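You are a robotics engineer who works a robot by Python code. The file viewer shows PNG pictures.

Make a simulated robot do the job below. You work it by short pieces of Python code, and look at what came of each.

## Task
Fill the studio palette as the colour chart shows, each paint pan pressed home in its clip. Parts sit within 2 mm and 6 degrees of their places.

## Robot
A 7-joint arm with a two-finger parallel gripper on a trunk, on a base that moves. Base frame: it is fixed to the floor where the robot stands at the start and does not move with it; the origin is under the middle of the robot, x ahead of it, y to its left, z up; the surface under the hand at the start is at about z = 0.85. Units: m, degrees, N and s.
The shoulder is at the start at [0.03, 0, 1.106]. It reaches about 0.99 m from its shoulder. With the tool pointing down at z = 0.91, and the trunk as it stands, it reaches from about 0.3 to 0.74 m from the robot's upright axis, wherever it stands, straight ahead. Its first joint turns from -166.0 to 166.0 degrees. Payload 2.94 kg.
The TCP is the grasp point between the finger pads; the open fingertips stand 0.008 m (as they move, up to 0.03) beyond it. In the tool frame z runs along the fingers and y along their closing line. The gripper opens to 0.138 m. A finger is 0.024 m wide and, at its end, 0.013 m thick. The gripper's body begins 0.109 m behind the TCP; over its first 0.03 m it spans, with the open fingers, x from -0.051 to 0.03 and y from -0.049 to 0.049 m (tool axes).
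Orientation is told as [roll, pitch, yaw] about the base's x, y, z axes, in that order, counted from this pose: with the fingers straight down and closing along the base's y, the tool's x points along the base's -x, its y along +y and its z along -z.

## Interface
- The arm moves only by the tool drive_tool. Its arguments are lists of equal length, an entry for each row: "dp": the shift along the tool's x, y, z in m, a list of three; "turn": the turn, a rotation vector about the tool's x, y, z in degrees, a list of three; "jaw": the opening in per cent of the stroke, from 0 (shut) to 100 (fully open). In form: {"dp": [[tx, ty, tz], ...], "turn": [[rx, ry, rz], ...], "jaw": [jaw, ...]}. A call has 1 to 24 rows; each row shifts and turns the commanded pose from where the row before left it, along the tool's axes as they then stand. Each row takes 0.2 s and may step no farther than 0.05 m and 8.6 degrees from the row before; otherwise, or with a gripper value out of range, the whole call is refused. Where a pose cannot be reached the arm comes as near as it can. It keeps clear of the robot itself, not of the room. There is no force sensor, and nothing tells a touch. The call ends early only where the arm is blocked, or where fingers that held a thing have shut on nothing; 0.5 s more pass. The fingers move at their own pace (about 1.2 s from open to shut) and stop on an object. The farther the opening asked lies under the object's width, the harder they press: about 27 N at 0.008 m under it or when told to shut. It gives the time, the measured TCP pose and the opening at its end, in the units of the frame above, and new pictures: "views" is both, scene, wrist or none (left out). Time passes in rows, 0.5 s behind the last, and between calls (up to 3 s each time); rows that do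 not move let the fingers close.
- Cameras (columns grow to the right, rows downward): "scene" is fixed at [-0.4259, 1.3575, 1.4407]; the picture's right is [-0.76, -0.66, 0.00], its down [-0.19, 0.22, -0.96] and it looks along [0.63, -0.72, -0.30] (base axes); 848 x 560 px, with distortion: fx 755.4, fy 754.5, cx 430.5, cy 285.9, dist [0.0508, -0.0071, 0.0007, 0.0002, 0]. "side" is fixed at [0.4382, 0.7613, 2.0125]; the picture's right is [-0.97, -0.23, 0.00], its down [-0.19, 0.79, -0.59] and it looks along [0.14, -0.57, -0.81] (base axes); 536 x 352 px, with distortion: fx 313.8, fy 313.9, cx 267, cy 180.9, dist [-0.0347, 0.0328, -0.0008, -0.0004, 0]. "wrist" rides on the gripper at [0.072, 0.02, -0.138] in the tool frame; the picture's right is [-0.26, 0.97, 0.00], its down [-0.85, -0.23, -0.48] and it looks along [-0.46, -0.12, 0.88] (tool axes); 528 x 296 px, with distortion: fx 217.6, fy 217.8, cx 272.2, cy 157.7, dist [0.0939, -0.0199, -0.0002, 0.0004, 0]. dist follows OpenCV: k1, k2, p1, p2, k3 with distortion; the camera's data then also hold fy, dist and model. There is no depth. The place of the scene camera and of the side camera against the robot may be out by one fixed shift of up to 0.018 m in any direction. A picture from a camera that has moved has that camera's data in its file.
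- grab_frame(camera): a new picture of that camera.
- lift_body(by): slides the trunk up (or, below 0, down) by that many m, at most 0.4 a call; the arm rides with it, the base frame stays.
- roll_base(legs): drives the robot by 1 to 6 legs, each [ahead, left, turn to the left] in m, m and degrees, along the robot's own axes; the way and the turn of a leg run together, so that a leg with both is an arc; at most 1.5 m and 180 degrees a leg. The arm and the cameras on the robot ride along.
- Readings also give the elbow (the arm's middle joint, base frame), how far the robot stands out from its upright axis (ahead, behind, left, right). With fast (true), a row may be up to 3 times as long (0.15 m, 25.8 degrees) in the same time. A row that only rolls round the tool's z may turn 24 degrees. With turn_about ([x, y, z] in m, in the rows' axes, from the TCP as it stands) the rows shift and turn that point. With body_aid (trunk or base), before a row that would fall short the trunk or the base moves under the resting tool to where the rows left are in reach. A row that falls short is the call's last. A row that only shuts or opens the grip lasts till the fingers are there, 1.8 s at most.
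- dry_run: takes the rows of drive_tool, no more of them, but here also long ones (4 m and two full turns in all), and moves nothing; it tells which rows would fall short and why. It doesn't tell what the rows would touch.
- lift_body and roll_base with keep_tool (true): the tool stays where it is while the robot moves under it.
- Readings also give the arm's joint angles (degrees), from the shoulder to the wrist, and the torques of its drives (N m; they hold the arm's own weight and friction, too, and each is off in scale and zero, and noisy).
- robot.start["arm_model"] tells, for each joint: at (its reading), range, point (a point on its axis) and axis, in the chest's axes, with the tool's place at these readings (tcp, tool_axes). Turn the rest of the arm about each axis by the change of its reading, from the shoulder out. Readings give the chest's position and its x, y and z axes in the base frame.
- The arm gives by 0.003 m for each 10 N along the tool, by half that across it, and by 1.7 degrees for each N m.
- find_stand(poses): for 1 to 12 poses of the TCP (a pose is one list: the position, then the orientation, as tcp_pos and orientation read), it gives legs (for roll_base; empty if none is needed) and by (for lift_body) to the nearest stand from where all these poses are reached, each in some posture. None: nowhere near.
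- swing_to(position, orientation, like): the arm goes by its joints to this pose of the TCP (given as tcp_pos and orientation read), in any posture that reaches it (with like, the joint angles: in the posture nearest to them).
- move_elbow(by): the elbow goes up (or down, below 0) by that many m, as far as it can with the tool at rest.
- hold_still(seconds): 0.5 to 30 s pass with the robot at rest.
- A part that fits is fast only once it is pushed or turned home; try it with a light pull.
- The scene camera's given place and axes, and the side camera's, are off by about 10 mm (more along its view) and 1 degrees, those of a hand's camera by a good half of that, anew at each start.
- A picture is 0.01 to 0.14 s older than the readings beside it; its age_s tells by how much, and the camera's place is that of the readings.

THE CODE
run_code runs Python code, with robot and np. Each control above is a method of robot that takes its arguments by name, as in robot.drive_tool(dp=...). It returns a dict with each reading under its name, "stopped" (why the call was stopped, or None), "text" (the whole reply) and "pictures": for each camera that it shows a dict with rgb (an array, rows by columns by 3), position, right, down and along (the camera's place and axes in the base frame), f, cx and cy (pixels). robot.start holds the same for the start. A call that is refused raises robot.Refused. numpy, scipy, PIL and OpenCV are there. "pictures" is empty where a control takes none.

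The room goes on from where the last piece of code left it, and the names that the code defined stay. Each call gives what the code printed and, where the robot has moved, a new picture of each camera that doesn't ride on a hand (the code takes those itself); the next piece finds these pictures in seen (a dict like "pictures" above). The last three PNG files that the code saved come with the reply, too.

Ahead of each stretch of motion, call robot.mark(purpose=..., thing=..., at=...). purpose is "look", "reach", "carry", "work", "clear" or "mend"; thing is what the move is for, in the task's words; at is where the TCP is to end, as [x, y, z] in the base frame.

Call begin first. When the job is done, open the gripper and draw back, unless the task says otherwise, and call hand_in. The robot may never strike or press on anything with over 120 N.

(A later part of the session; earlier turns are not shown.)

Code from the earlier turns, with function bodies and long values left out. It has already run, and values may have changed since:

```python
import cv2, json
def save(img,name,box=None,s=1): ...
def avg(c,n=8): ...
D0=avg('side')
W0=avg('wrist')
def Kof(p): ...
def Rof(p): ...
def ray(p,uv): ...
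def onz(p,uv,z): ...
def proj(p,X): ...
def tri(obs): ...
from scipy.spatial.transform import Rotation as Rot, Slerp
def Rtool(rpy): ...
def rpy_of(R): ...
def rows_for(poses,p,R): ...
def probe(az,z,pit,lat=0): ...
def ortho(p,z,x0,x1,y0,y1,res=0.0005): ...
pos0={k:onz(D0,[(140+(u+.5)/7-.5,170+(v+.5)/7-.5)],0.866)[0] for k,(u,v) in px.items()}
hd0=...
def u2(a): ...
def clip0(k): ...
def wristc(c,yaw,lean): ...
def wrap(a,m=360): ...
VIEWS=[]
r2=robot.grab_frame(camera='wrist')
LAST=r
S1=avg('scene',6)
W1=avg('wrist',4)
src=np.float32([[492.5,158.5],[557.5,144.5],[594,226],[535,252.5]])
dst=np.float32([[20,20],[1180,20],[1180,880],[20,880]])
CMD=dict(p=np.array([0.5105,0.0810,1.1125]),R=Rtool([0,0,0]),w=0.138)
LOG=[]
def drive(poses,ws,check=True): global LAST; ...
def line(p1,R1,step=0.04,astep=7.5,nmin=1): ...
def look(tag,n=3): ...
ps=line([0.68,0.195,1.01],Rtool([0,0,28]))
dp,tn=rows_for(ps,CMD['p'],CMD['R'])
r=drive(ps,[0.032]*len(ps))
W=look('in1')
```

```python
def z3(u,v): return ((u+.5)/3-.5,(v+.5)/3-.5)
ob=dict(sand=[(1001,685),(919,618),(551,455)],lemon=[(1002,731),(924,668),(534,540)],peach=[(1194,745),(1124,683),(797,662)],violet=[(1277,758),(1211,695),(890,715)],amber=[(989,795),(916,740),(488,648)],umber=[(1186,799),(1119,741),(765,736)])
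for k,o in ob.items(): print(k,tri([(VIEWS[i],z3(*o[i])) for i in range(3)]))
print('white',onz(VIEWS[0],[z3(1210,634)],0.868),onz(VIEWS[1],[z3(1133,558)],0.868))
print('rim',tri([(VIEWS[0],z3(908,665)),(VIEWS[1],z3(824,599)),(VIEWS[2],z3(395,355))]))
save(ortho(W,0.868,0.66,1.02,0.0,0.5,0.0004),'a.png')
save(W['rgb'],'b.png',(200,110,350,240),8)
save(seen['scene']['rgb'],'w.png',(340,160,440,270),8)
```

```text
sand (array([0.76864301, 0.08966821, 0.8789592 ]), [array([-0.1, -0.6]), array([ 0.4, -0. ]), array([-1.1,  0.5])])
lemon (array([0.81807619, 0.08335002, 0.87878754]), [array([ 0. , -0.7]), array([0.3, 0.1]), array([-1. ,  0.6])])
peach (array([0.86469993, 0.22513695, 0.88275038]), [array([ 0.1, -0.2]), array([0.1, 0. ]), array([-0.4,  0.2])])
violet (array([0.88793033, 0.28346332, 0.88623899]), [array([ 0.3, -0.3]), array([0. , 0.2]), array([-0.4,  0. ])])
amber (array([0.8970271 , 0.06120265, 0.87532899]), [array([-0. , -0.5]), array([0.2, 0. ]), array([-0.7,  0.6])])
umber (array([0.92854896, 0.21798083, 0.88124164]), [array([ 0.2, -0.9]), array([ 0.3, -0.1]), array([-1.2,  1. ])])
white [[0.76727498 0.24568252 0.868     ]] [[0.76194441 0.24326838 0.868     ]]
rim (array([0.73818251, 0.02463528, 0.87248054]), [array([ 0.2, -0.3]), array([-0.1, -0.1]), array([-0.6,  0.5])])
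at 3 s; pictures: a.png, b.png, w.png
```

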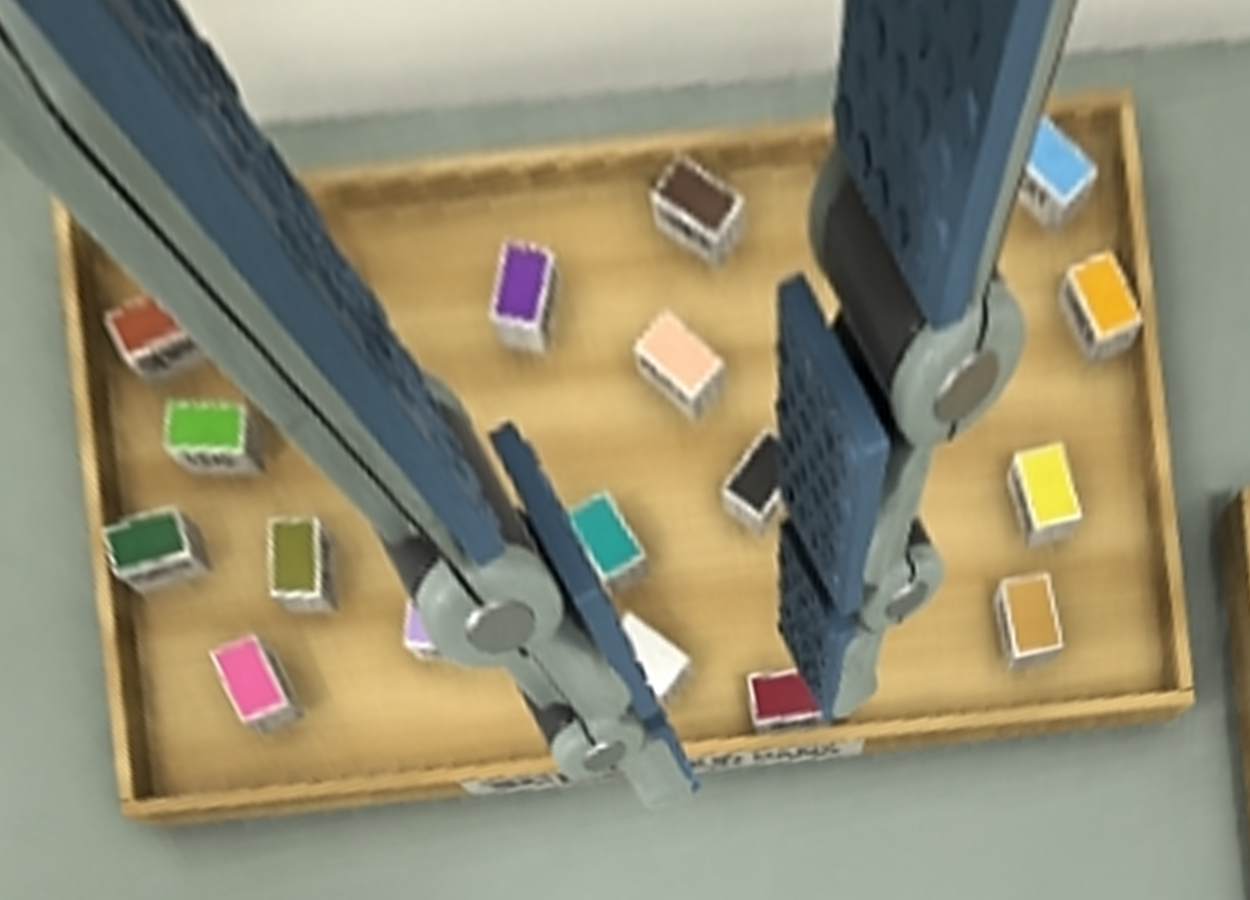

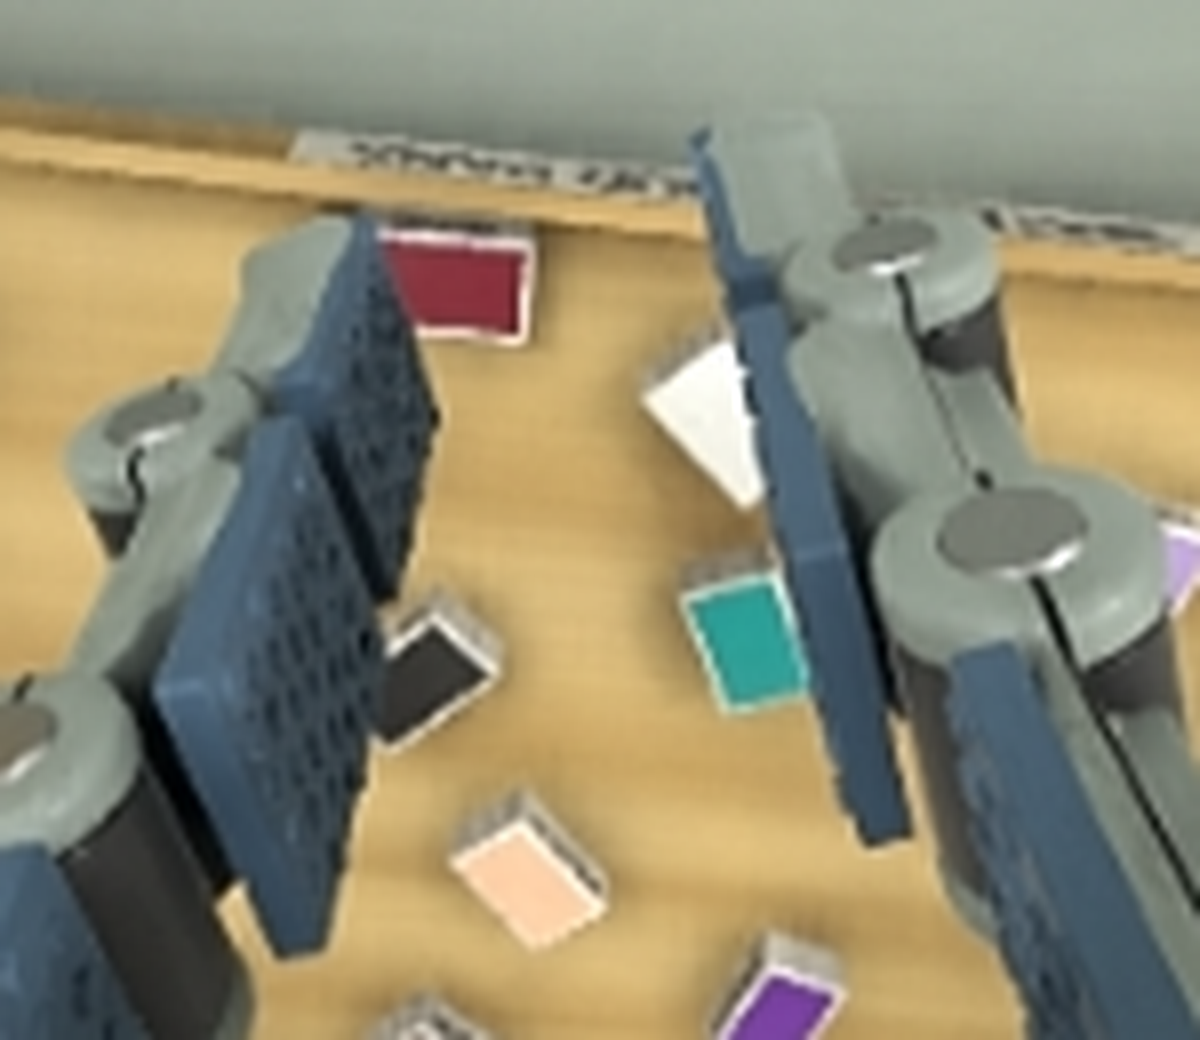

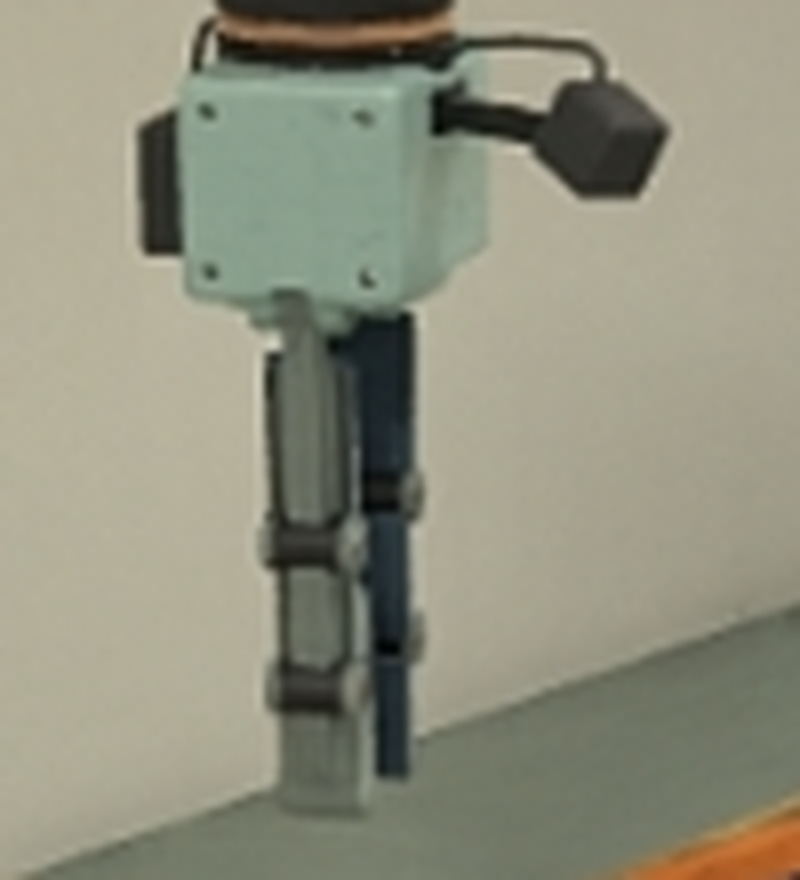

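```python
ps=line([0.756,0.240,0.945],Rtool([0,0,48]))
r=drive(ps,[0.032]*len(ps)); print(r['text'])
W=look('hover white')
save(W['rgb'],'w.png',s=3)
for V in VIEWS:
    R=Rtool(V['rpy']); print(V['position'],R.T@(V['position']-V['tcp']),Rot.from_matrix(Rof(V)@R).as_rotvec(degrees=True))
```

```text
t=4.7 rows 4 tcp [0.7569, 0.2392, 0.945] err mm [ 0.9 -0.8  0. ] deg [-0.01  0.14 -0.1 ] w 0.0316 
time_s: 4.7
tcp_pos: [0.7569, 0.2392, 0.945]
orientation: [0.1, 0.1, 47.9]
width: 0.0316
joint angles: [-14.4, 59.1, 5.5, 44.0, -5.0, 77.1, -29.5]
joint torques: [0.23, -17.4, 0.27, -8.55, 0.04, -0.01, 0.06]
elbow: [0.4241, 0.1321, 1.263]
joints allow a turn about the tool's z of: [220.0, -150.0]
trunk travel left (down, up): [-0.327, 0.127]
robot x, y, heading: [0.0768, 0.048, -0.0]
stands out: [0.732, 0.283, 0.283, 0.283]
chest position: [0.079, 0.0477, 1.1066]
chest axes: [[1.0, 0.0, 0.0001], [0.0, 1.0, 0.0], [-0.0001, 0.0, 1.0]]
[0.3595 0.0538 1.2525] [ 0.0723      0.02044362 -0.13956453] [  19.89028408   26.0042689  -102.81100724]
[0.4383 0.1016 1.2523] [ 0.0728      0.02104466 -0.14016348] [  19.82650507   26.12185001 -102.76498567]
[0.6077 0.1792 1.1475] [ 0.07160113  0.01860756 -0.13871851] [  19.77859871   26.10571489 -102.69837569]
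[0.6948 0.1987 1.0844] [ 0.0719267   0.01916747 -0.13924143] [  19.74628632   26.13528425 -102.87140092]
at 5 s; pictures: scene, side, w.png
```

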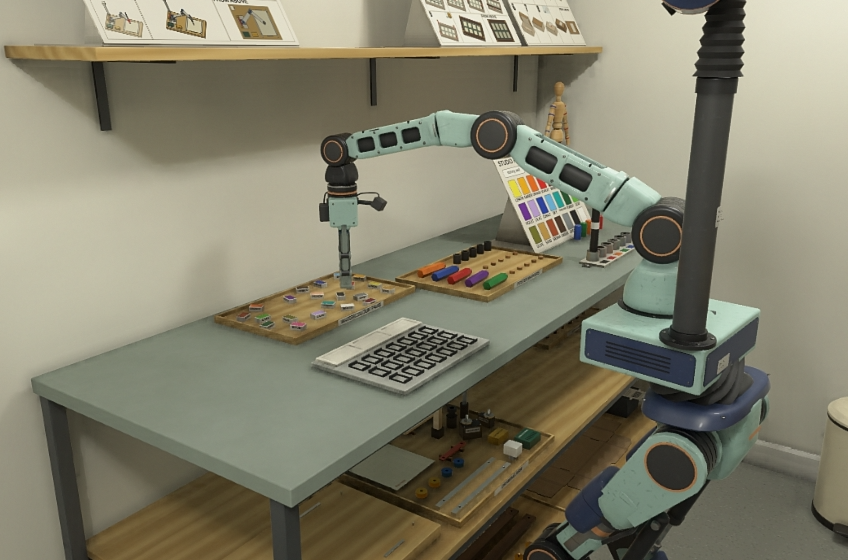

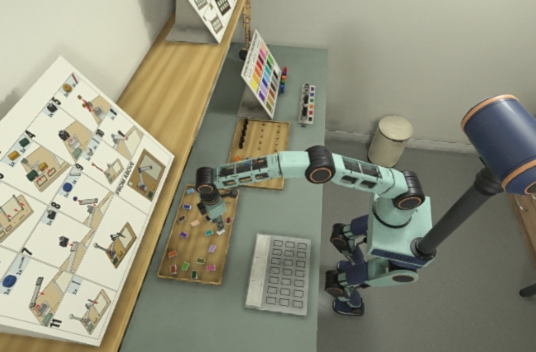

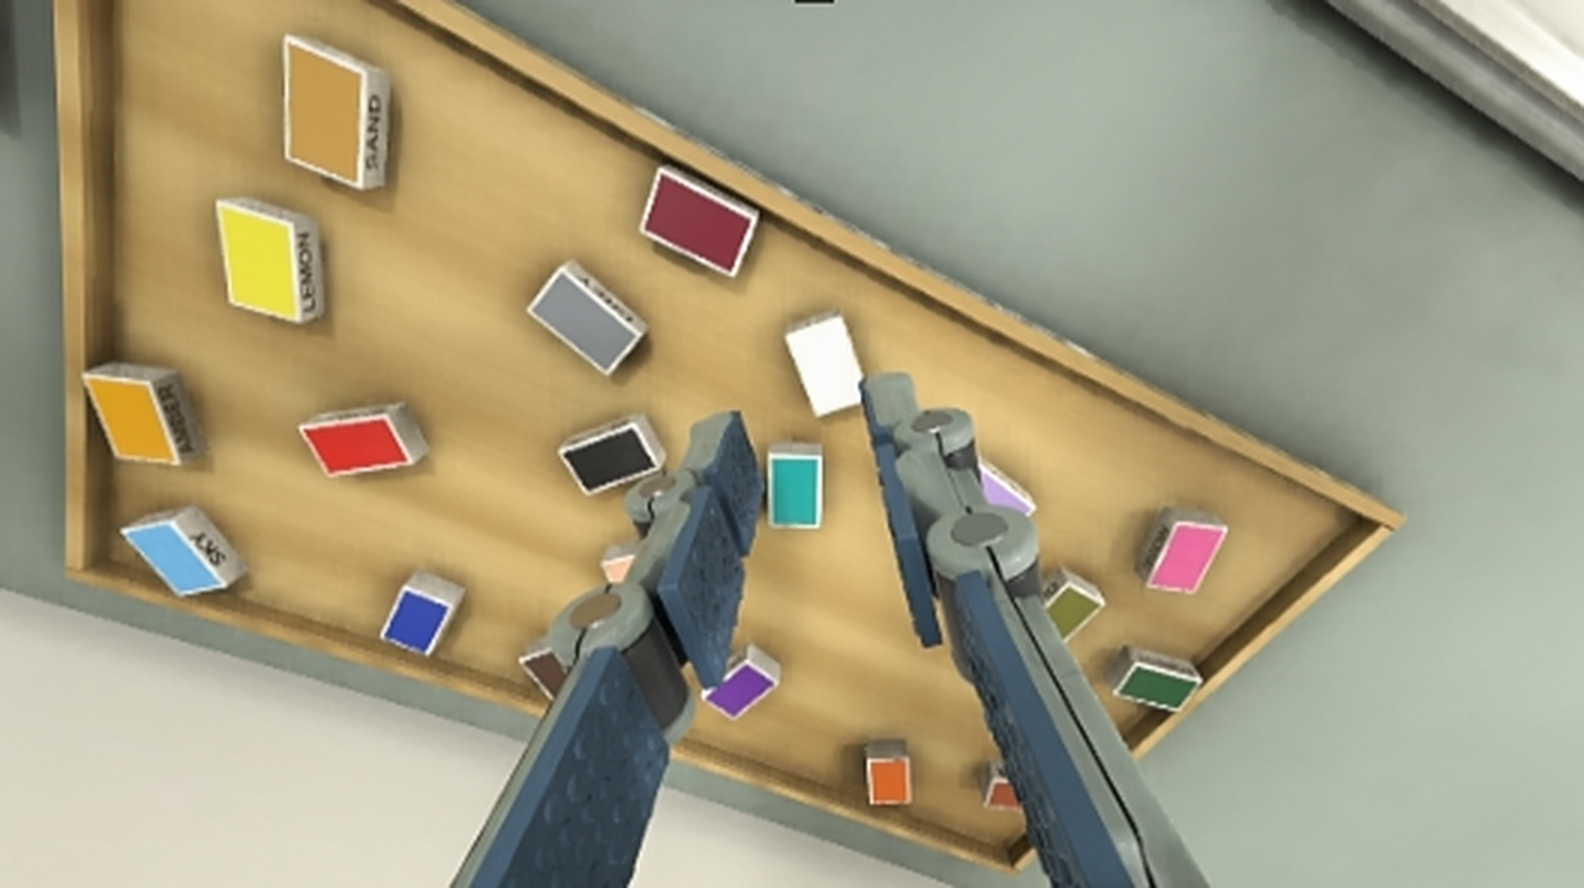

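```python
from scipy.optimize import least_squares
from scipy.special import ndtr
AM=robot.start['arm_model']
def fk(q):
    R=np.eye(3);t=np.zeros(3)
    for i in range(7):
        a=np.array(AM['axis'][i]);a=a/np.linalg.norm(a);c=np.array(AM['point'][i])
        Ri=Rot.from_rotvec(a*np.radians(q[i]-AM['at'][i])).as_matrix()
        t=t+R@(c-Ri@c);R=R@Ri
    return R@np.array(AM['tcp'])+t,R@np.array(AM['tool_axes']).T
RC0=Rot.from_matrix([(Rof(V)@Rtool(V['rpy'])) for V in VIEWS]).mean().as_matrix(); TC0=np.array([0.0721,0.0198,-0.139])
HE=np.zeros(6)
def prior(V):
    Rc=Rof(V).T@RC0; Rs=[Rtool(V['rpy']),Rc]
    if 'cmd' in V: Rs.append(V['cmd']['R'])
    R=Rot.from_matrix(Rs).mean().as_matrix()
    ps=[V['tcp'],V['position']-R@TC0]
    if 'cmd' in V and not V.get('contact'): ps.append(V['cmd']['p'])
    return np.mean(ps,0),R
def tpose(V,d=None):
    if 'pr' not in V: V['pr']=prior(V)
    d=V.get('d',np.zeros(6)) if d is None else d
    p,R=V['pr']; return p+d[:3],Rot.from_rotvec(d[3:]).as_matrix()@R
def cam_at(p,R,he=None,rgb=None):
    he=HE if he is None else he
    Rc=Rot.from_rotvec(he[3:6]).as_matrix()@RC0@R.T
    return dict(position=p+R@(TC0+he[:3]),right=Rc[0],down=Rc[1],along=Rc[2],f=W0['f'],fy=W0['fy'],cx=W0['cx'],cy=W0['cy'],dist=W0['dist'],rgb=rgb)
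def cam(V,d=None,he=None): return cam_at(*tpose(V,d),he,V['rgb'])
def ztip(w): return 0.030-0.022*((w/2-0.017)/0.052)**2
def fmask(w,grow=2):
    c=cam_at(np.zeros(3),np.eye(3)); m=np.zeros((296,528),np.uint8); zt=ztip(w)
    for s in (1,-1):
        def sec(x,y0,y1,z): return [[a*x,s*y,z] for a in (1,-1) for y in (y0,y1)]
        h=w/2
        for A in (sec(.012,h,h+.013,zt)+sec(.012,h,h+.015,zt-.075), sec(.015,h+.003,h+.019,zt-.025)+sec(.015,h+.003,h+.019,zt-.042), sec(.016,h+.003,h+.021,zt-.062)+sec(.016,h+.003,h+.021,zt-.083)):
            uv=proj(c,A); cv2.fillConvexPoly(m,cv2.convexHull(np.round(uv[uv[:,0]>-9e3]).astype(np.int32)),1)
        A=np.array(sec(.013,h,h+.021,zt-.075));B=np.array(sec(.013,.016,.04,-.109))
        uv=proj(c,np.vstack([A+(B-A)*t for t in np.linspace(0,1,12)])); cv2.fillConvexPoly(m,cv2.convexHull(np.round(uv[uv[:,0]>-9e3]).astype(np.int32)),1)
    m[:2,262:282]=1
    return cv2.dilate(m,np.ones((2*grow+1,)*2,np.uint8))>0
PD=dict(L=0.030,W=0.019,H=0.014,ins=0.0012,dz=0.0,z=0.874,sig=0.55)
SQ=np.array([[1,1],[-1,1],[-1,-1],[1,-1.]])
def cover(uv,G,sig):
    a=uv;b=np.roll(uv,-1,0);e=b-a;ar=np.sum(a[:,0]*b[:,1]-a[:,1]*b[:,0])
    n=np.c_[-e[:,1],e[:,0]]/np.maximum(np.linalg.norm(e,axis=1),1e-9)[:,None]*np.sign(ar)
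    F=ndtr((G@n.T-np.sum(n*a,1))/sig)
    return np.clip(F[:,0]+F[:,2]-1,0,1)*np.clip(F[:,1]+F[:,3]-1,0,1)
def pan_pts(c,R,D=None):
    D=D or PD
    top=np.c_[SQ*[D['L']/2,D['W']/2],np.zeros(4)]
    return np.vstack([top,top-[0,0,D['H']],np.c_[SQ*[D['L']/2-D['ins'],D['W']/2-D['ins']],np.full(4,D['dz'])]])@R.T+c
def Rz(a): return Rot.from_euler('z',a,degrees=True).as_matrix()
def pan_roi(C,c,R,mask,g=3,toponly=True):
    uv=proj(C,pan_pts(c,R)[:4 if toponly else 8])
    if uv.min()<-9e3: return None,0
    m=np.zeros((296+200,528+200),np.uint8);cv2.fillConvexPoly(m,cv2.convexHull(np.round(uv+100).astype(np.int32)),1)
    tot=max(m.sum(),1); vis=((m[100:-100,100:-100]>0)&~mask).sum()/tot
    m=cv2.dilate(m,cv2.getStructuringElement(cv2.MORPH_ELLIPSE,(2*g+1,)*2))[100:-100,100:-100]>0
    yy,xx=np.nonzero(m&~mask); return np.c_[xx,yy],vis
def pan_res(C,c,R,G,D=None,ret=False):
    D=D or PD; X=pan_pts(c,R,D);uv=proj(C,X);Gf=G.astype(float);sg=D['sig']
    ct=cover(uv[:4],Gf,sg);cp=cover(uv[8:],Gf,sg);B=[cp,ct-cp];tot=ct.copy()
    for i in range(4):
        j=(i+1)%4; mid=(X[i]+X[j])/2
        if (mid-c)@(C['position']-mid)>0:
            s=cover(uv[[i,j,j+4,i+4]],Gf,sg);B.append(s);tot=tot+s
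    bg=np.clip(1-tot,0,1);g=(Gf-Gf.mean(0))/20
    B=np.array(B+[bg,bg*g[:,0],bg*g[:,1]]).T;I=C['rgb'][G[:,1],G[:,0]]
    lam=np.full(B.shape[1],0.02);lam[1]=3;pr=np.full((B.shape[1],3),150.);pr[1]=240;pr[-2:]=0
    col=np.linalg.solve(B.T@B+np.diag(lam),B.T@I+lam[:,None]*pr)
    if ret: return B@col,col
    r=(B@col-I); y=r@[.3,.59,.11]
    return np.r_[y,0.3*(r[:,0]-y),0.3*(r[:,2]-y)]
def fit_pan(V,s,z=None,minvis=0.6,coarse=True):
    C=cam(V); z=PD['z'] if z is None else z
    if 'mask' not in V: V['mask']=fmask(V['width'])
    s=np.array(s,float)
    for g,sg in (((5,1.3),(3,0.8),(2,PD['sig'])) if coarse else ((3,0.8),(2,PD['sig']))):
        G,vis=pan_roi(C,np.r_[s[:2],z],Rz(s[2]),V['mask'],g)
        if vis<minvis: return None
        D=dict(PD,sig=sg)
        o=least_squares(lambda a:pan_res(C,np.r_[s[:2]+a[:2]/1000,z],Rz(s[2]+a[2]*3),G,D),np.zeros(3),loss='soft_l1',f_scale=12,max_nfev=25,xtol=1e-3,ftol=1e-5)
        s=s+o.x*[.001,.001,3]
    col=pan_res(C,np.r_[s[:2],z],Rz(s[2]),G,ret=True)[1][0]
    return dict(s=s,uv=proj(C,np.array([np.r_[s[:2],z]+u2(s[2])*k for k in (0,.01,-.01)])),rms=np.sqrt(np.mean(o.fun[:len(G)]**2)),vis=vis,n=len(G),col=col)
PAN={k:np.r_[pos0[k][:2],hd0[k]] for k in pos0}
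def overlay(V,name,s=3,box=None,extra=None,mask=False):
    C=cam(V);im=np.clip(V['rgb'],0,255).astype(np.uint8).copy()
    if mask: mm=fmask(V['width']);im[mm]=im[mm]*0.6+np.array([90,0,0])
    x0,y0,x1,y1=box or (0,0,528,296)
    im=cv2.resize(im[y0:y1,x0:x1],None,fx=s,fy=s,interpolation=cv2.INTER_CUBIC)
    polys=[pan_pts(np.r_[v[:2],PD['z']],Rz(v[2]))[:4] for v in PAN.values()] if extra is None else extra
    for X in polys:
        uv=proj(C,X)
        if uv.min()>-9e3: cv2.polylines(im,[np.round(((uv-[x0,y0]+.5)*s-.5)*16).astype(np.int32)],True,(255,0,255),1,cv2.LINE_AA,4)
    if name: save(im,name)
    return im
ini={3:dict(sand=(323,110),lemon=(258,262),amber=(130,420),sky=(175,563),red=(354,445),cobalt=(414,621),grey=(586,324),wine=(699,221),black=(605,457),white=(825,367),turquoise=(795,491),violet=(737,689),orange=(888,785),rose=(1187,556),forest=(1159,690))}
ini[2]=dict(peach=(797,662),umber=(765,736),olive=(1111,601),leaf=(1132,685),sienna=(1135,738))
for i,d in ini.items():
    for k,uv in d.items(): PAN[k][:2]=onz(cam(VIEWS[i]),[z3(*uv)],PD['z'])[0,:2]
for V in VIEWS:
    V['pan']={}
    for k in PAN:
        f=fit_pan(V,PAN[k])
        if f: V['pan'][k]=f
for k in PAN: print('%-9s'%k,' | '.join(('%.1f %.1f %5.1f r%2.0f'%(*(V['pan'][k]['s']*[1e3,1e3,1]),V['pan'][k]['rms']) if k in V['pan'] else ' '*21) for V in VIEWS))
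overlay(VIEWS[3],'a.png',mask=True);overlay(VIEWS[1],'b.png',mask=True)
for V in VIEWS[2:]:
    p,R=fk(V['q']);print(p+V['chest']-V['cmd']['p'],Rot.from_matrix(R@V['cmd']['R'].T).as_rotvec(degrees=True))
```

```text
sky       954.3 80.7  45.9 r14 | 950.4 80.0  47.3 r19 |                       | 947.1 80.2  45.5 r15
amber     901.4 60.9  26.9 r14 | 898.0 60.2  23.5 r16 | 895.1 60.8  25.1 r17 | 894.2 60.2  25.0 r13
lemon     826.3 83.1  17.1 r 9 | 823.2 82.4  16.0 r10 | 820.5 82.9  15.9 r12 | 819.4 82.6  15.5 r10
sand      775.4 89.3  10.8 r11 | 772.7 88.7  10.8 r11 | 770.1 89.2  11.2 r11 | 769.1 89.0  10.7 r12
red       873.8 120.9 -46.4 r13 | 870.2 120.3 -49.5 r14 |                       | 866.0 120.3 -48.2 r12
cobalt                          | 937.1 160.9   0.4 r14 |                       | 933.3 160.7   0.3 r12
grey      790.9 167.8  77.5 r14 | 787.5 167.2  80.8 r14 |                       | 783.6 167.4  78.2 r16
wine      744.9 185.0  95.4 r18 | 742.0 184.0  96.1 r17 |                       | 737.5 184.0  97.2 r16
black                           | 829.5 194.0 -35.3 r17 |                       | 825.1 194.1 -36.4 r14
umber                           |                       | 934.0 220.6  55.6 r23 |                      
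peach                           | 875.5 228.1  50.1 r 8 | 871.7 227.4  48.1 r11 |                      
white                           | 757.7 240.6  52.0 r 8 |                       | 753.7 241.1  52.3 r 8
turquoise                       | 804.6 256.4  31.1 r 9 | 801.1 256.5  31.6 r 8 | 800.4 257.0  31.3 r13
violet                          |                       | 899.6 289.1 -10.9 r13 |                      
lilac                           |                       |                       |                      
orange                          |                       |                       | 911.2 378.3  37.8 r14
olive                           |                       |                       |                      
leaf                            |                       |                       |                      
rose                            |                       | 745.2 396.1  25.3 r10 | 744.3 397.5  25.1 r12
sienna                          |                       |                       |                      
forest                          |                       | 798.9 436.3 -72.6 r24 |                      
[-0.0010054   0.00041274 -0.00143462] [ 0.07765451  0.00609269 -0.10194633]
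[ 0.00023566 -0.00188457  0.00010062] [-0.16013266 -0.00942234 -0.14638159]
at 5 s; pictures: a.png, b.png
```

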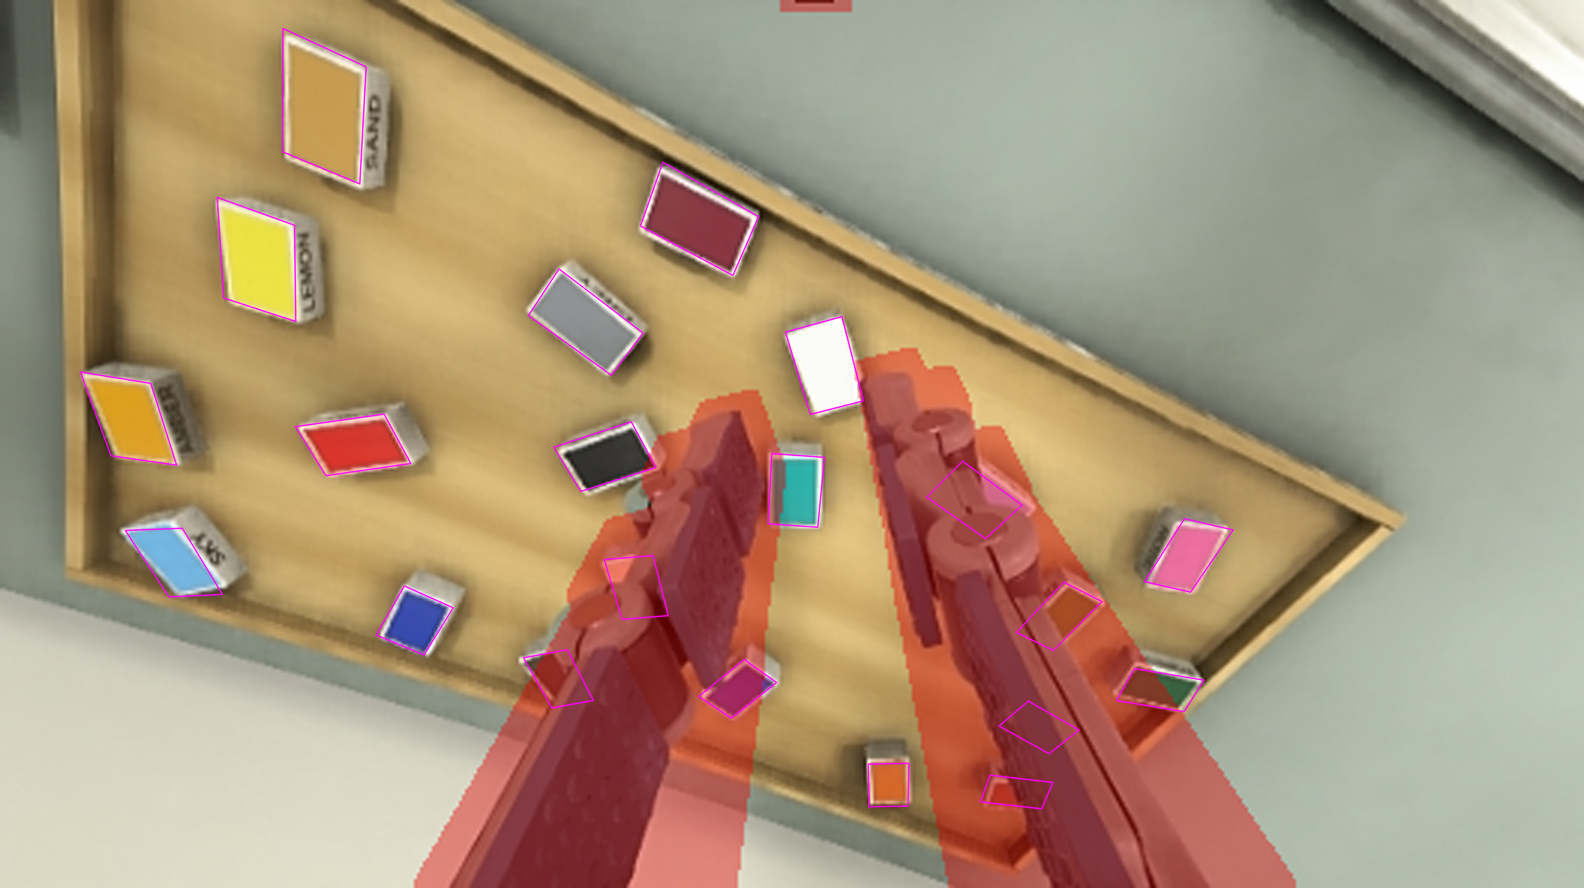

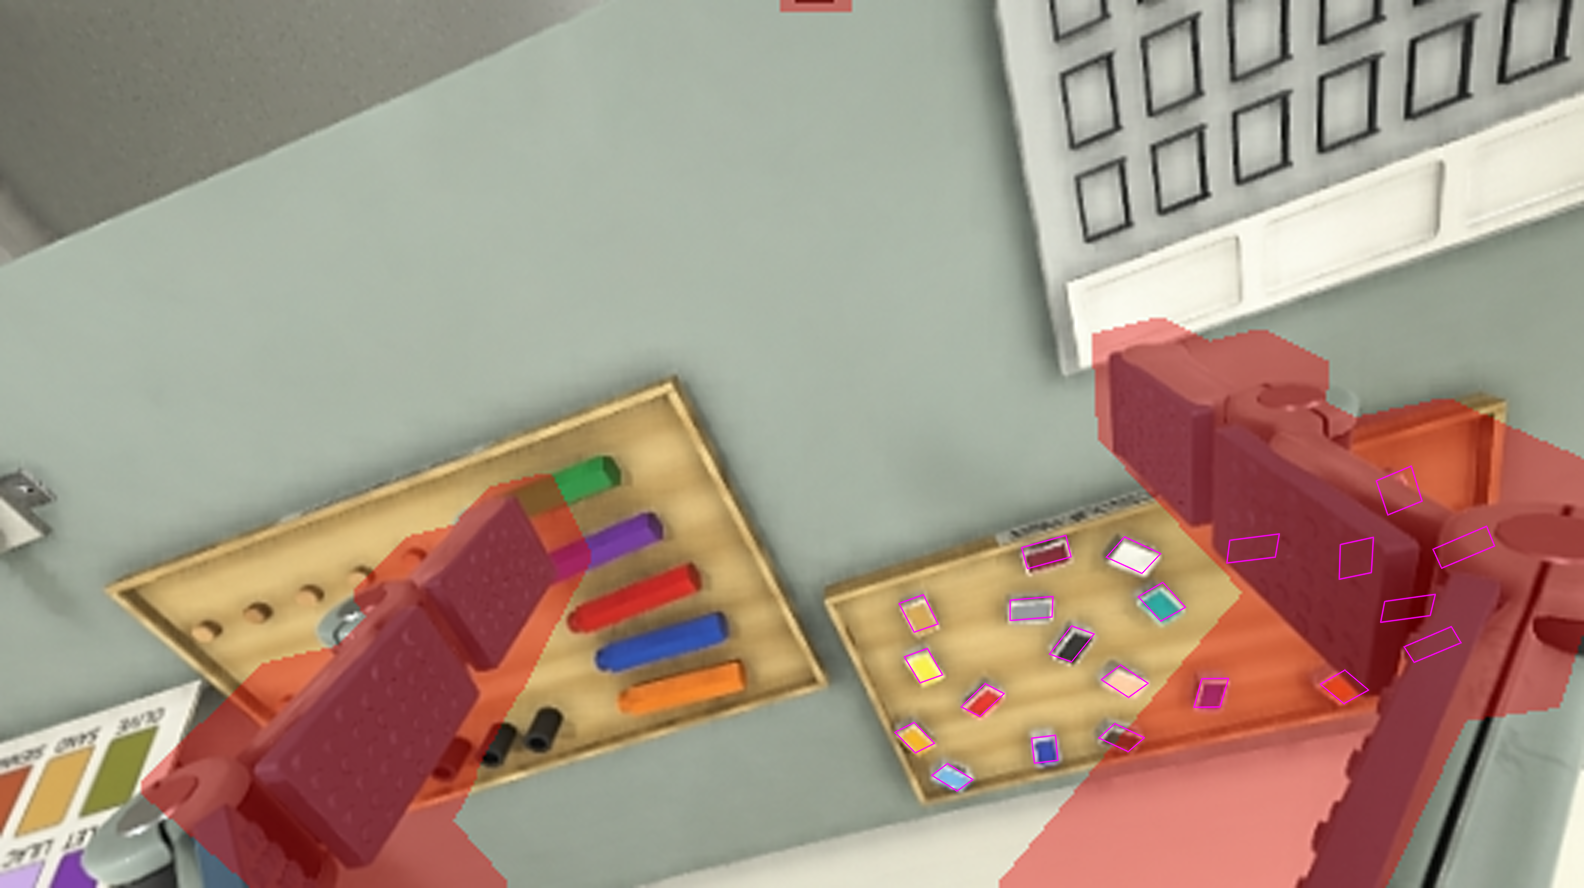

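```python
def crop(V,box,s,gam=0.7,grid=10):
    x0,y0,x1,y1=box
    im=cv2.resize((np.clip(V['rgb'][y0:y1,x0:x1]/255,0,1)**gam*255).astype(np.float32),None,fx=s,fy=s,interpolation=cv2.INTER_CUBIC).clip(0,255).astype(np.uint8)
    return im
save(np.hstack([crop(VIEWS[0],(100,155,195,230),8),crop(VIEWS[0],(360,105,455,180),8)]),'a.png')
save(crop(VIEWS[3],(180,115,350,235),9),'b.png')
save(np.hstack([crop(VIEWS[1],(20,195,165,296),5),crop(VIEWS[1],(395,135,528,236),5)]),'w.png')
```

```text
at 5 s; pictures: a.png, b.png, w.png
```

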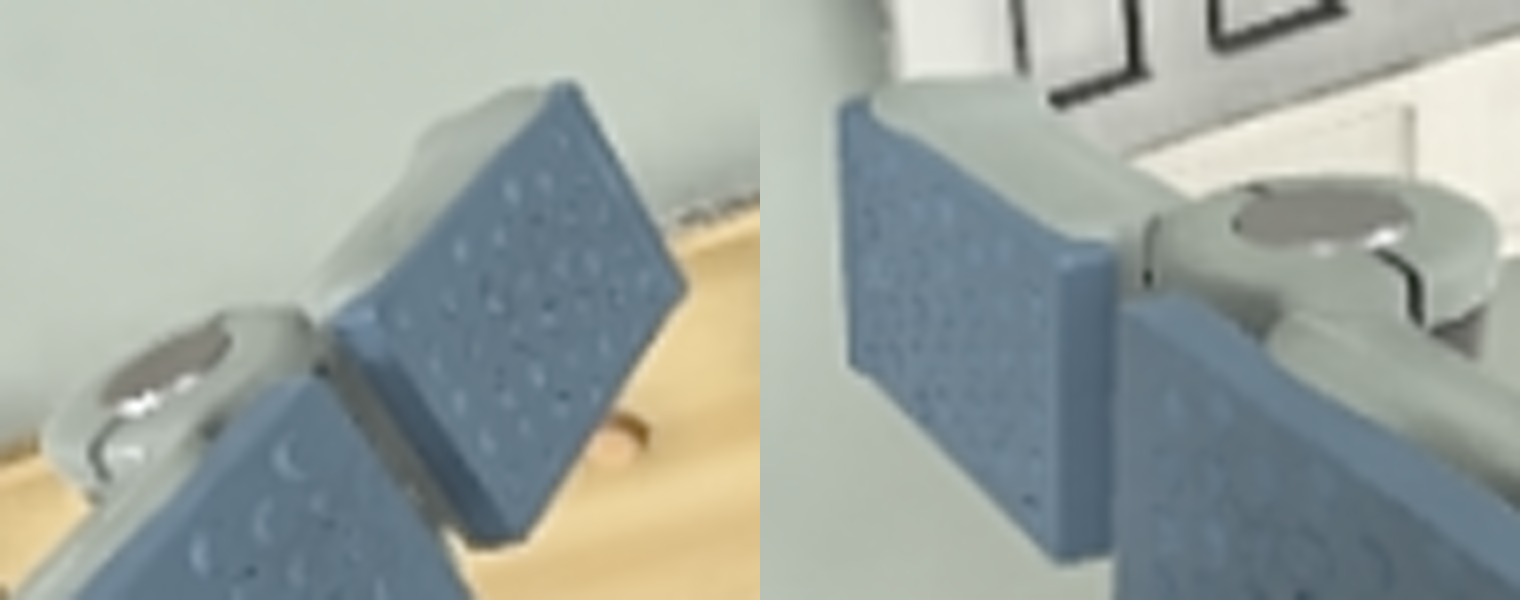

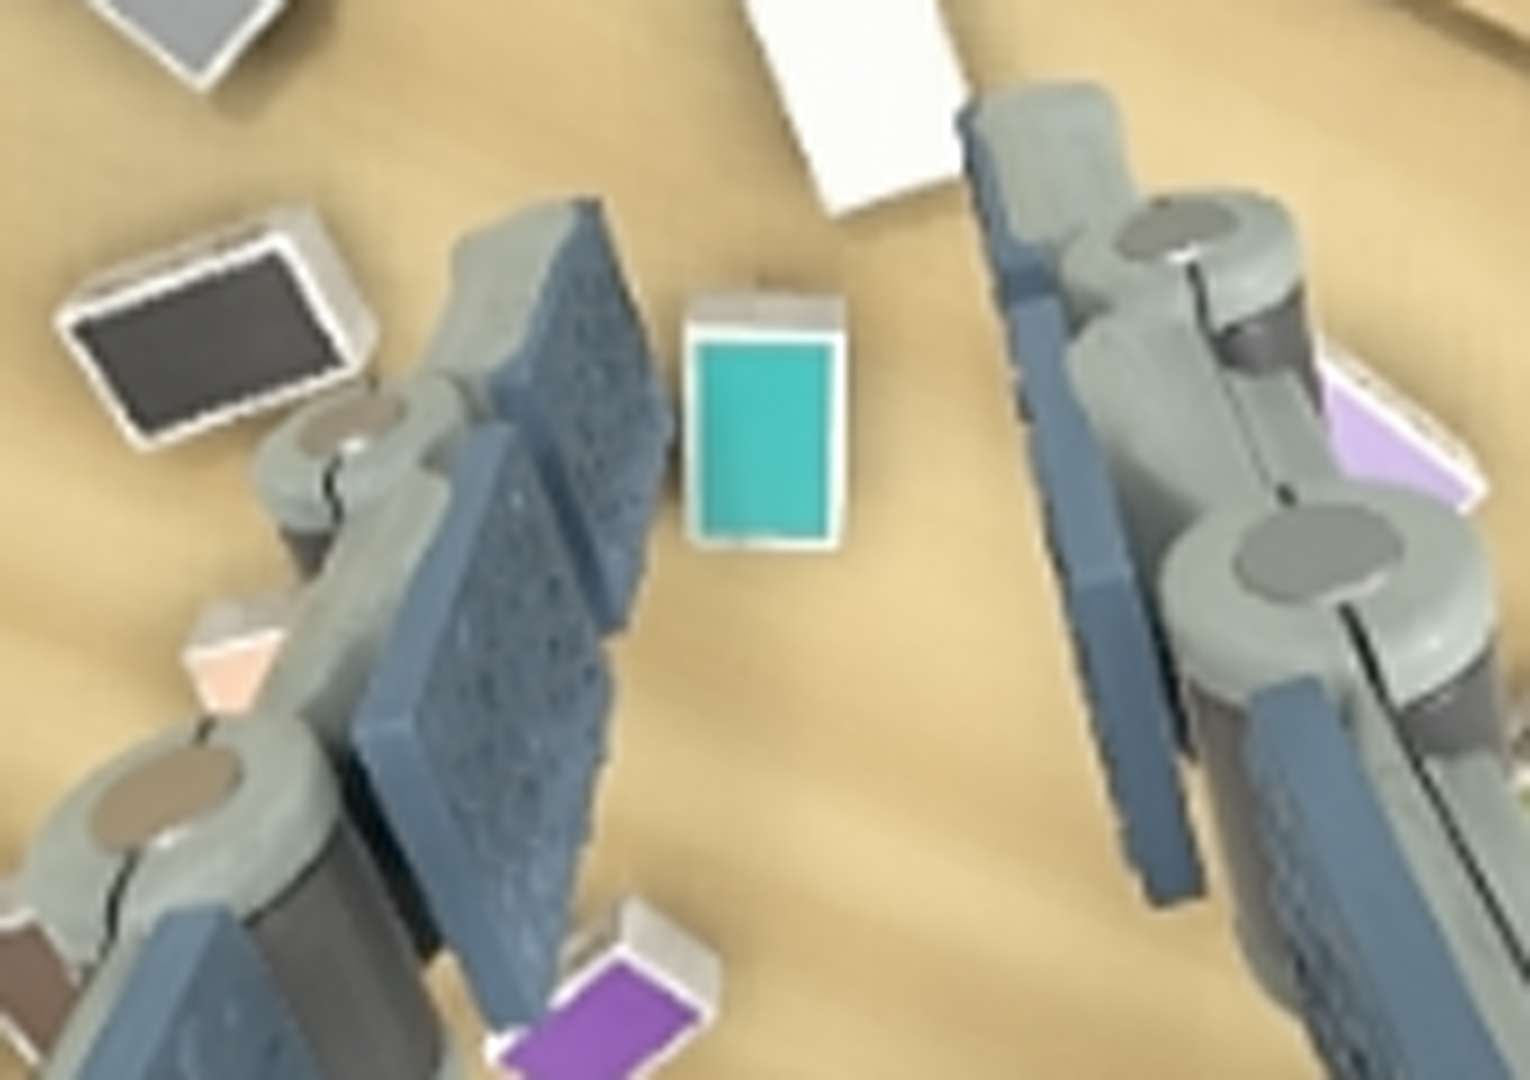

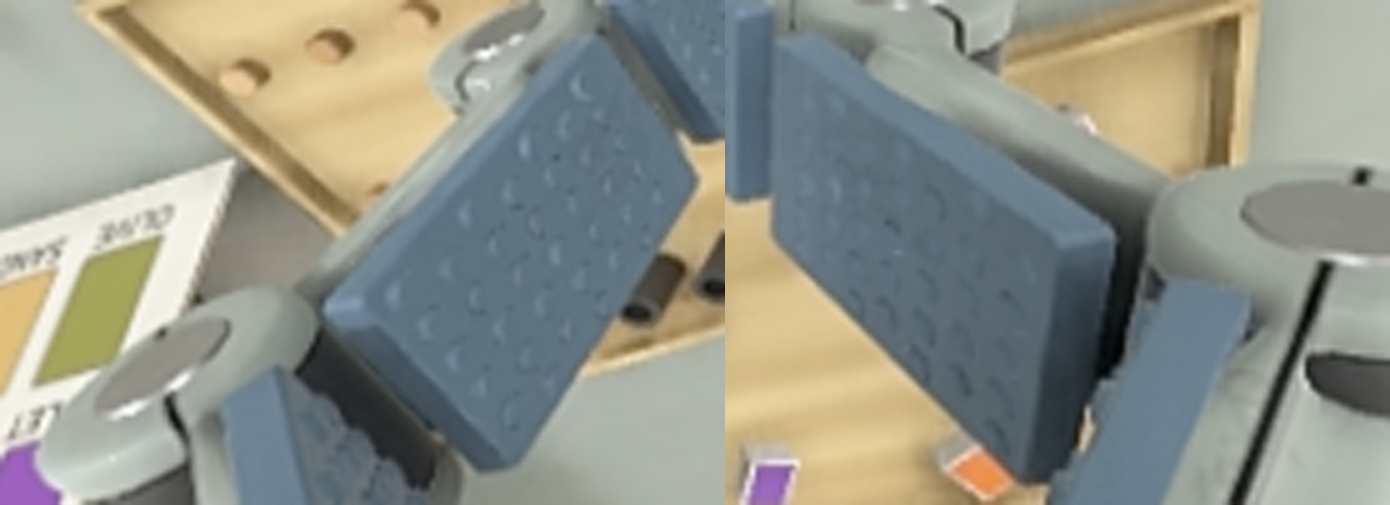

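```python
def zz(o,s,d): return {k:np.array(o)+(np.array(v)+.5)/s-.5 for k,v in d.items()}
FO=[(0.138,-1,0,zz((100,155),8,dict(A=(574,79),B=(690,289),C=(378,322),D=(523,543),P=(167,367)))),
    (0.138,1,0,zz((360,105),8,dict(A=(78,103),B=(90,363),C=(300,262),D=(300,566),P=(562,217)))),
    (0.138,-1,0,zz((20,195),5,dict(E=(368,310),F=(520,464),G=(699,180),Q=(163,363)))),
    (0.138,1,0,zz((395,135),5,dict(E=(333,245),F=(297,486),G=(47,236)))),
    (0.0318,-1,1,zz((180,115),9,dict(A=(600,198),B=(674,428),D=(625,630),E=(408,722),F=(548,1025),G=(614,680),P=(350,420),Q=(167,797)))),
    (0.0318,1,1,zz((180,115),9,dict(A=(957,112),E=(1075,585),F=(1152,912),P=(1175,228),Q=(1319,551))))]
FP=np.array([11.5,0,8,30,28,33,64,15,10,31,16,10,70.])  # hw,e,ztip open,ztip closed, C,G,E depth, pin1 xyz, pin2 xyz (mm)
def fres(fp,he):
    c=cam_at(np.zeros(3),np.eye(3),he);out=[]
    hw,e,zo,zc,dc,dg,de,px_,py,pz,qx,qy,qz=fp/1000
    for w,s,cl,d in FO:
        zt=zc if cl else zo;y=s*(w/2+e)
        M=dict(A=(hw,y,zt),B=(-hw,y,zt),C=(hw,y,zt-dc),D=(-hw,y,zt-dc),E=(hw,y,zt-de),F=(-hw,y,zt-de),G=(-hw,y,zt-dg),P=(px_,s*(w/2+py),zt-pz),Q=(qx,s*(w/2+qy),zt-qz))
        out.append((proj(c,[M[k] for k in d])-np.array(list(d.values()))).ravel())
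    return np.concatenate(out)
SC=np.array([1e-3]*3+[np.pi/180]*3)
o=least_squares(lambda a:np.r_[fres(a[6:],a[:6]*SC)/0.4,(a[8]-8)/0.4,a[:3]/6,a[3:6]/0.6],np.r_[np.zeros(6),FP])
print('fingers only',o.x.round(2),np.sqrt(np.diag(np.linalg.inv(o.jac.T@o.jac))).round(2),np.std(o.fun[:-7])*.4)
def ba0(usef):
    ks=[k for k in PAN if sum(k in V['pan'] for V in VIEWS)>=2]
    P0=np.array([[V['pan'][k]['s'][:2] for V in VIEWS if k in V['pan']][-1] for k in ks])*1000
    nv=len(VIEWS)
    def f(a):
        he=a[:6]*SC;fp=a[6:19];z=a[19]/1000;ds=a[20:20+6*nv].reshape(-1,6);Pp=a[20+6*nv:].reshape(-1,2)/1000
        r=[fres(fp,he)/0.5*usef,[(fp[2]-8)/0.4],(fp-FP)/20,a[:3]/6,a[3:6]/0.6,(ds/[.5,.5,.5,.07,.07,.07]).ravel()]
        for V,d in zip(VIEWS,ds):
            C=cam(V,d*SC,he);ii=[i for i,k in enumerate(ks) if k in V['pan']]
            r.append(((proj(C,np.c_[Pp[ii],np.full(len(ii),z)])-[V['pan'][ks[i]]['uv'][0] for i in ii])/0.12).ravel())
        return np.concatenate(r)
    o=least_squares(f,np.r_[np.zeros(6),FP,874,np.zeros(6*nv),P0.ravel()],loss='soft_l1',f_scale=2)
    sd=np.sqrt(np.diag(np.linalg.inv(o.jac.T@o.jac)))
    print('he',o.x[:6].round(2),sd[:6].round(2),'z',o.x[19].round(2),sd[19].round(2),'fp',o.x[6:19].round(1),'px',np.std(o.fun[-60:])*.12);print(o.x[20:20+6*nv].reshape(-1,6).round(2))
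    return o
o=ba0(0);o=ba0(1)
```

```text
fingers only [-2.490e+00  1.200e+00  5.540e+00 -1.030e+00 -5.000e-02  6.800e-01
  1.148e+01  2.130e+00  7.980e+00  2.985e+01  3.485e+01  4.159e+01
  7.595e+01  1.378e+01  1.389e+01  3.971e+01  1.314e+01  1.488e+01
  7.972e+01] [0.22 0.24 0.59 0.11 0.09 0.04 0.06 0.11 0.4  0.43 0.28 0.3  0.3  0.23
 0.23 0.48 0.19 0.18 0.38] 0.7205238226877104
he [ 1.29  1.09  0.08 -0.03  0.17  0.39] [2.43 2.46 6.   0.13 0.18 0.31] z 877.76 6.2 fp [11.5 -0.   8.  30.  28.  33.  64.  15.  10.  31.  16.  10.  70. ] px 0.06273980651667548
[[-0.23 -0.11 -0.23 -0.05  0.03  0.01]
 [ 0.19  0.12 -0.02 -0.03 -0.03  0.  ]
 [ 0.09  0.03  0.3   0.04 -0.01 -0.07]
 [-0.05 -0.04 -0.04  0.01  0.05  0.06]]
he [-1.4   1.65  7.16 -0.33 -0.03  0.55] [0.26 0.23 0.7  0.08 0.08 0.05] z 870.46 1.0 fp [11.5  2.2  8.  29.7 34.2 41.  75.1 13.7 13.8 39.  13.5 14.9 79. ] px 0.06702839396054777
[[-0.01 -0.35 -0.03 -0.09 -0.03  0.03]
 [ 0.3   0.02  0.02 -0.07 -0.06  0.03]
 [-0.12  0.11  0.29  0.04 -0.01 -0.1 ]
 [-0.16  0.2  -0.28  0.05  0.05 -0.02]]
at 5 s; pictures: none, as the robot has not moved
```

```python
np.set_printoptions(suppress=True,linewidth=200)
FP=np.array([11.5,0,8,30,34,41,75,13.7,13.8,39,13.5,14.5,79.,1,1,1,11.5,0])  # + eC,eG,eE,hw mid, tilt open
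def fres(fp,he,show=False):
    c=cam_at(np.zeros(3),np.eye(3),he);out=[]
    hw,e,zo,zc,dc,dg,de,px_,py,pz,qx,qy,qz,ec,eg,ee,hm,tl=fp/1000
    for w,s,cl,d in FO:
        zt=zc if cl else zo
        M=dict(A=(hw,e,0),B=(-hw,e,0),C=(hw,ec,dc),D=(-hw,ec,dc),E=(hm,ee,de),F=(-hm,ee,de),G=(-hm,eg,dg),P=(px_,py,pz),Q=(qx,qy,qz))
        X=[(M[k][0],s*(w/2+M[k][1]+(0 if cl else tl*M[k][2]/0.08)),zt-M[k][2]) for k in d]
        r=proj(c,X)-np.array(list(d.values()))
        if show: print(w,s,{k:v.round(1).tolist() for k,v in zip(d,r)})
        out.append(r.ravel())
    return np.concatenate(out)
o=least_squares(lambda a:np.r_[fres(a[6:],a[:6]*SC)/0.3,(a[8]-8)/0.4,a[:3]/6,a[3:6]/0.6],np.r_[np.zeros(6),FP])
print('fingers only',o.x.round(2),'\n',np.sqrt(np.diag(np.linalg.inv(o.jac.T@o.jac))).round(2),np.std(o.fun[:-7])*.3)
fres(o.x[6:],o.x[:6]*SC,True)
FP=o.x[6:].copy();nf=len(FP)
def ba0():
    ks=[k for k in PAN if sum(k in V['pan'] for V in VIEWS)>=2]
    P0=np.array([[V['pan'][k]['s'][:2] for V in VIEWS if k in V['pan']][-1] for k in ks])*1000
    nv=len(VIEWS);b=7+nf
    def f(a):
        he=a[:6]*SC;fp=a[7:b];z=a[6]/1000;ds=a[b:b+6*nv].reshape(-1,6);Pp=a[b+6*nv:].reshape(-1,2)/1000
        r=[fres(fp,he)/0.3,[(fp[2]-8)/0.4,(fp[3]-29.8)/0.4],a[:3]/6,a[3:6]/0.6,(ds/[.5,.5,.5,.07,.07,.07]).ravel()]
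        for V,d in zip(VIEWS,ds):
            C=cam(V,d*SC,he);ii=[i for i,k in enumerate(ks) if k in V['pan']]
            r.append(((proj(C,np.c_[Pp[ii],np.full(len(ii),z)])-[V['pan'][ks[i]]['uv'][0] for i in ii])/0.1).ravel())
        return np.concatenate(r)
    o=least_squares(f,np.r_[np.zeros(6),874,FP,np.zeros(6*nv),P0.ravel()],loss='soft_l1',f_scale=2)
    sd=np.sqrt(np.diag(np.linalg.inv(o.jac.T@o.jac)))
    print('he,z',o.x[:7].round(2),sd[:7].round(2),'fp',o.x[7:b].round(1),'px',np.std(o.fun[-60:])*.1);print(o.x[b:b+6*nv].reshape(-1,6).round(2))
    HE[:]=o.x[:6]*SC;PD['z']=o.x[6]/1000
    for V,d in zip(VIEWS,o.x[b:b+6*nv].reshape(-1,6)):V['d']=d*SC
    for k in PAN:
        Vs=[V for V in VIEWS if k in V['pan']]
        if Vs:
            X=onz(cam(Vs[-1]),Vs[-1]['pan'][k]['uv'],PD['z']);d=X[1]-X[2]
            PAN[k]=np.r_[X[0,:2],np.degrees(np.arctan2(d[1],d[0]))]
ba0()
V=VIEWS[3];C=cam(V);ks=['sand','lemon','amber','red','sky','grey','wine','cobalt','rose']
Gs=[pan_roi(C,np.r_[PAN[k][:2],PD['z']],Rz(PAN[k][2]),V['mask'],3,False)[0] for k in ks]
def f(a):
    D=dict(L=a[0]/1e3,W=a[1]/1e3,H=a[2]/1e3,ins=a[3]/1e3,dz=a[4]/1e3,sig=a[5])
    return np.concatenate([pan_res(C,np.r_[PAN[k][:2]+d[:2]/1e3,PD['z']],Rz(PAN[k][2]+d[2]),G,D) for k,G,d in zip(ks,Gs,a[6:].reshape(-1,3))])
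o=least_squares(f,np.r_[30,19,14,1.2,0,.55,np.zeros(3*len(ks))],loss='soft_l1',f_scale=10,max_nfev=30);print(o.x.round(2))
```

```text
fingers only [-0.69  1.51 10.61  0.24 -0.2   0.52 11.67  0.19  7.95 29.24 32.22 38.74 72.   13.37 13.71 36.12 13.6  14.71 76.05  1.53  1.91  2.53 11.5   0.14] 
 [0.4  0.21 0.62 0.15 0.07 0.04 0.08 0.17 0.4  0.42 0.27 0.31 0.33 0.19 0.19 0.42 0.16 0.17 0.36 0.16 0.17 0.09 0.08 0.26] 0.3461827000062246
0.138 -1 {'A': [0.2, 0.8], 'B': [0.2, -0.1], 'C': [-0.7, -0.8], 'D': [0.4, 0.1], 'P': [-0.1, 0.2]}
0.138 1 {'A': [0.0, 0.6], 'B': [0.1, -0.2], 'C': [0.2, 0.3], 'D': [-0.1, -0.0], 'P': [-0.1, -0.2]}
0.138 -1 {'E': [-0.7, -1.0], 'F': [-0.0, 0.4], 'G': [0.3, -0.0], 'Q': [0.2, 0.4]}
0.138 1 {'E': [-0.2, 0.3], 'F': [-0.2, -0.3], 'G': [0.2, -0.1]}
0.0318 -1 {'A': [-0.4, -0.1], 'B': [0.1, -0.5], 'D': [0.4, 0.2], 'E': [0.6, 0.7], 'F': [-0.2, 0.1], 'G': [0.0, 0.2], 'P': [0.2, 0.0], 'Q': [-0.3, -0.2]}
0.0318 1 {'A': [0.1, -0.4], 'E': [-0.1, 0.2], 'F': [0.3, -0.4], 'P': [0.1, -0.1], 'Q': [-0.1, -0.3]}
he,z [ -1.35   1.57  10.26  -0.07  -0.1    0.59 867.87] [0.3  0.2  0.58 0.08 0.06 0.04 0.93] fp [11.7  0.3  8.2 29.6 32.4 39.  72.4 13.4 13.7 36.5 13.4 14.7 76.5  1.6  1.9  2.5 11.5 -0.1] px 0.06319243289375959
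[[-0.21 -0.26 -0.41 -0.1   0.06  0.02]
 [ 0.06  0.2  -0.29 -0.05  0.01  0.02]
 [-0.14 -0.    0.49  0.04 -0.   -0.07]
 [ 0.29  0.05  0.22 -0.    0.03  0.03]]
[29.92 18.92  9.8   1.24  0.46  0.46 -0.12  0.12  0.04 -0.08  0.04  0.06 -0.04  0.1  -0.04 -0.26  0.11  0.05 -0.24  0.07  0.36 -0.08  0.12  0.04 -0.05  0.05  0.05 -0.41  0.09 -0.2  -0.01 -0.08 -0.13]
at 5 s; pictures: none, as the robot has not moved
```

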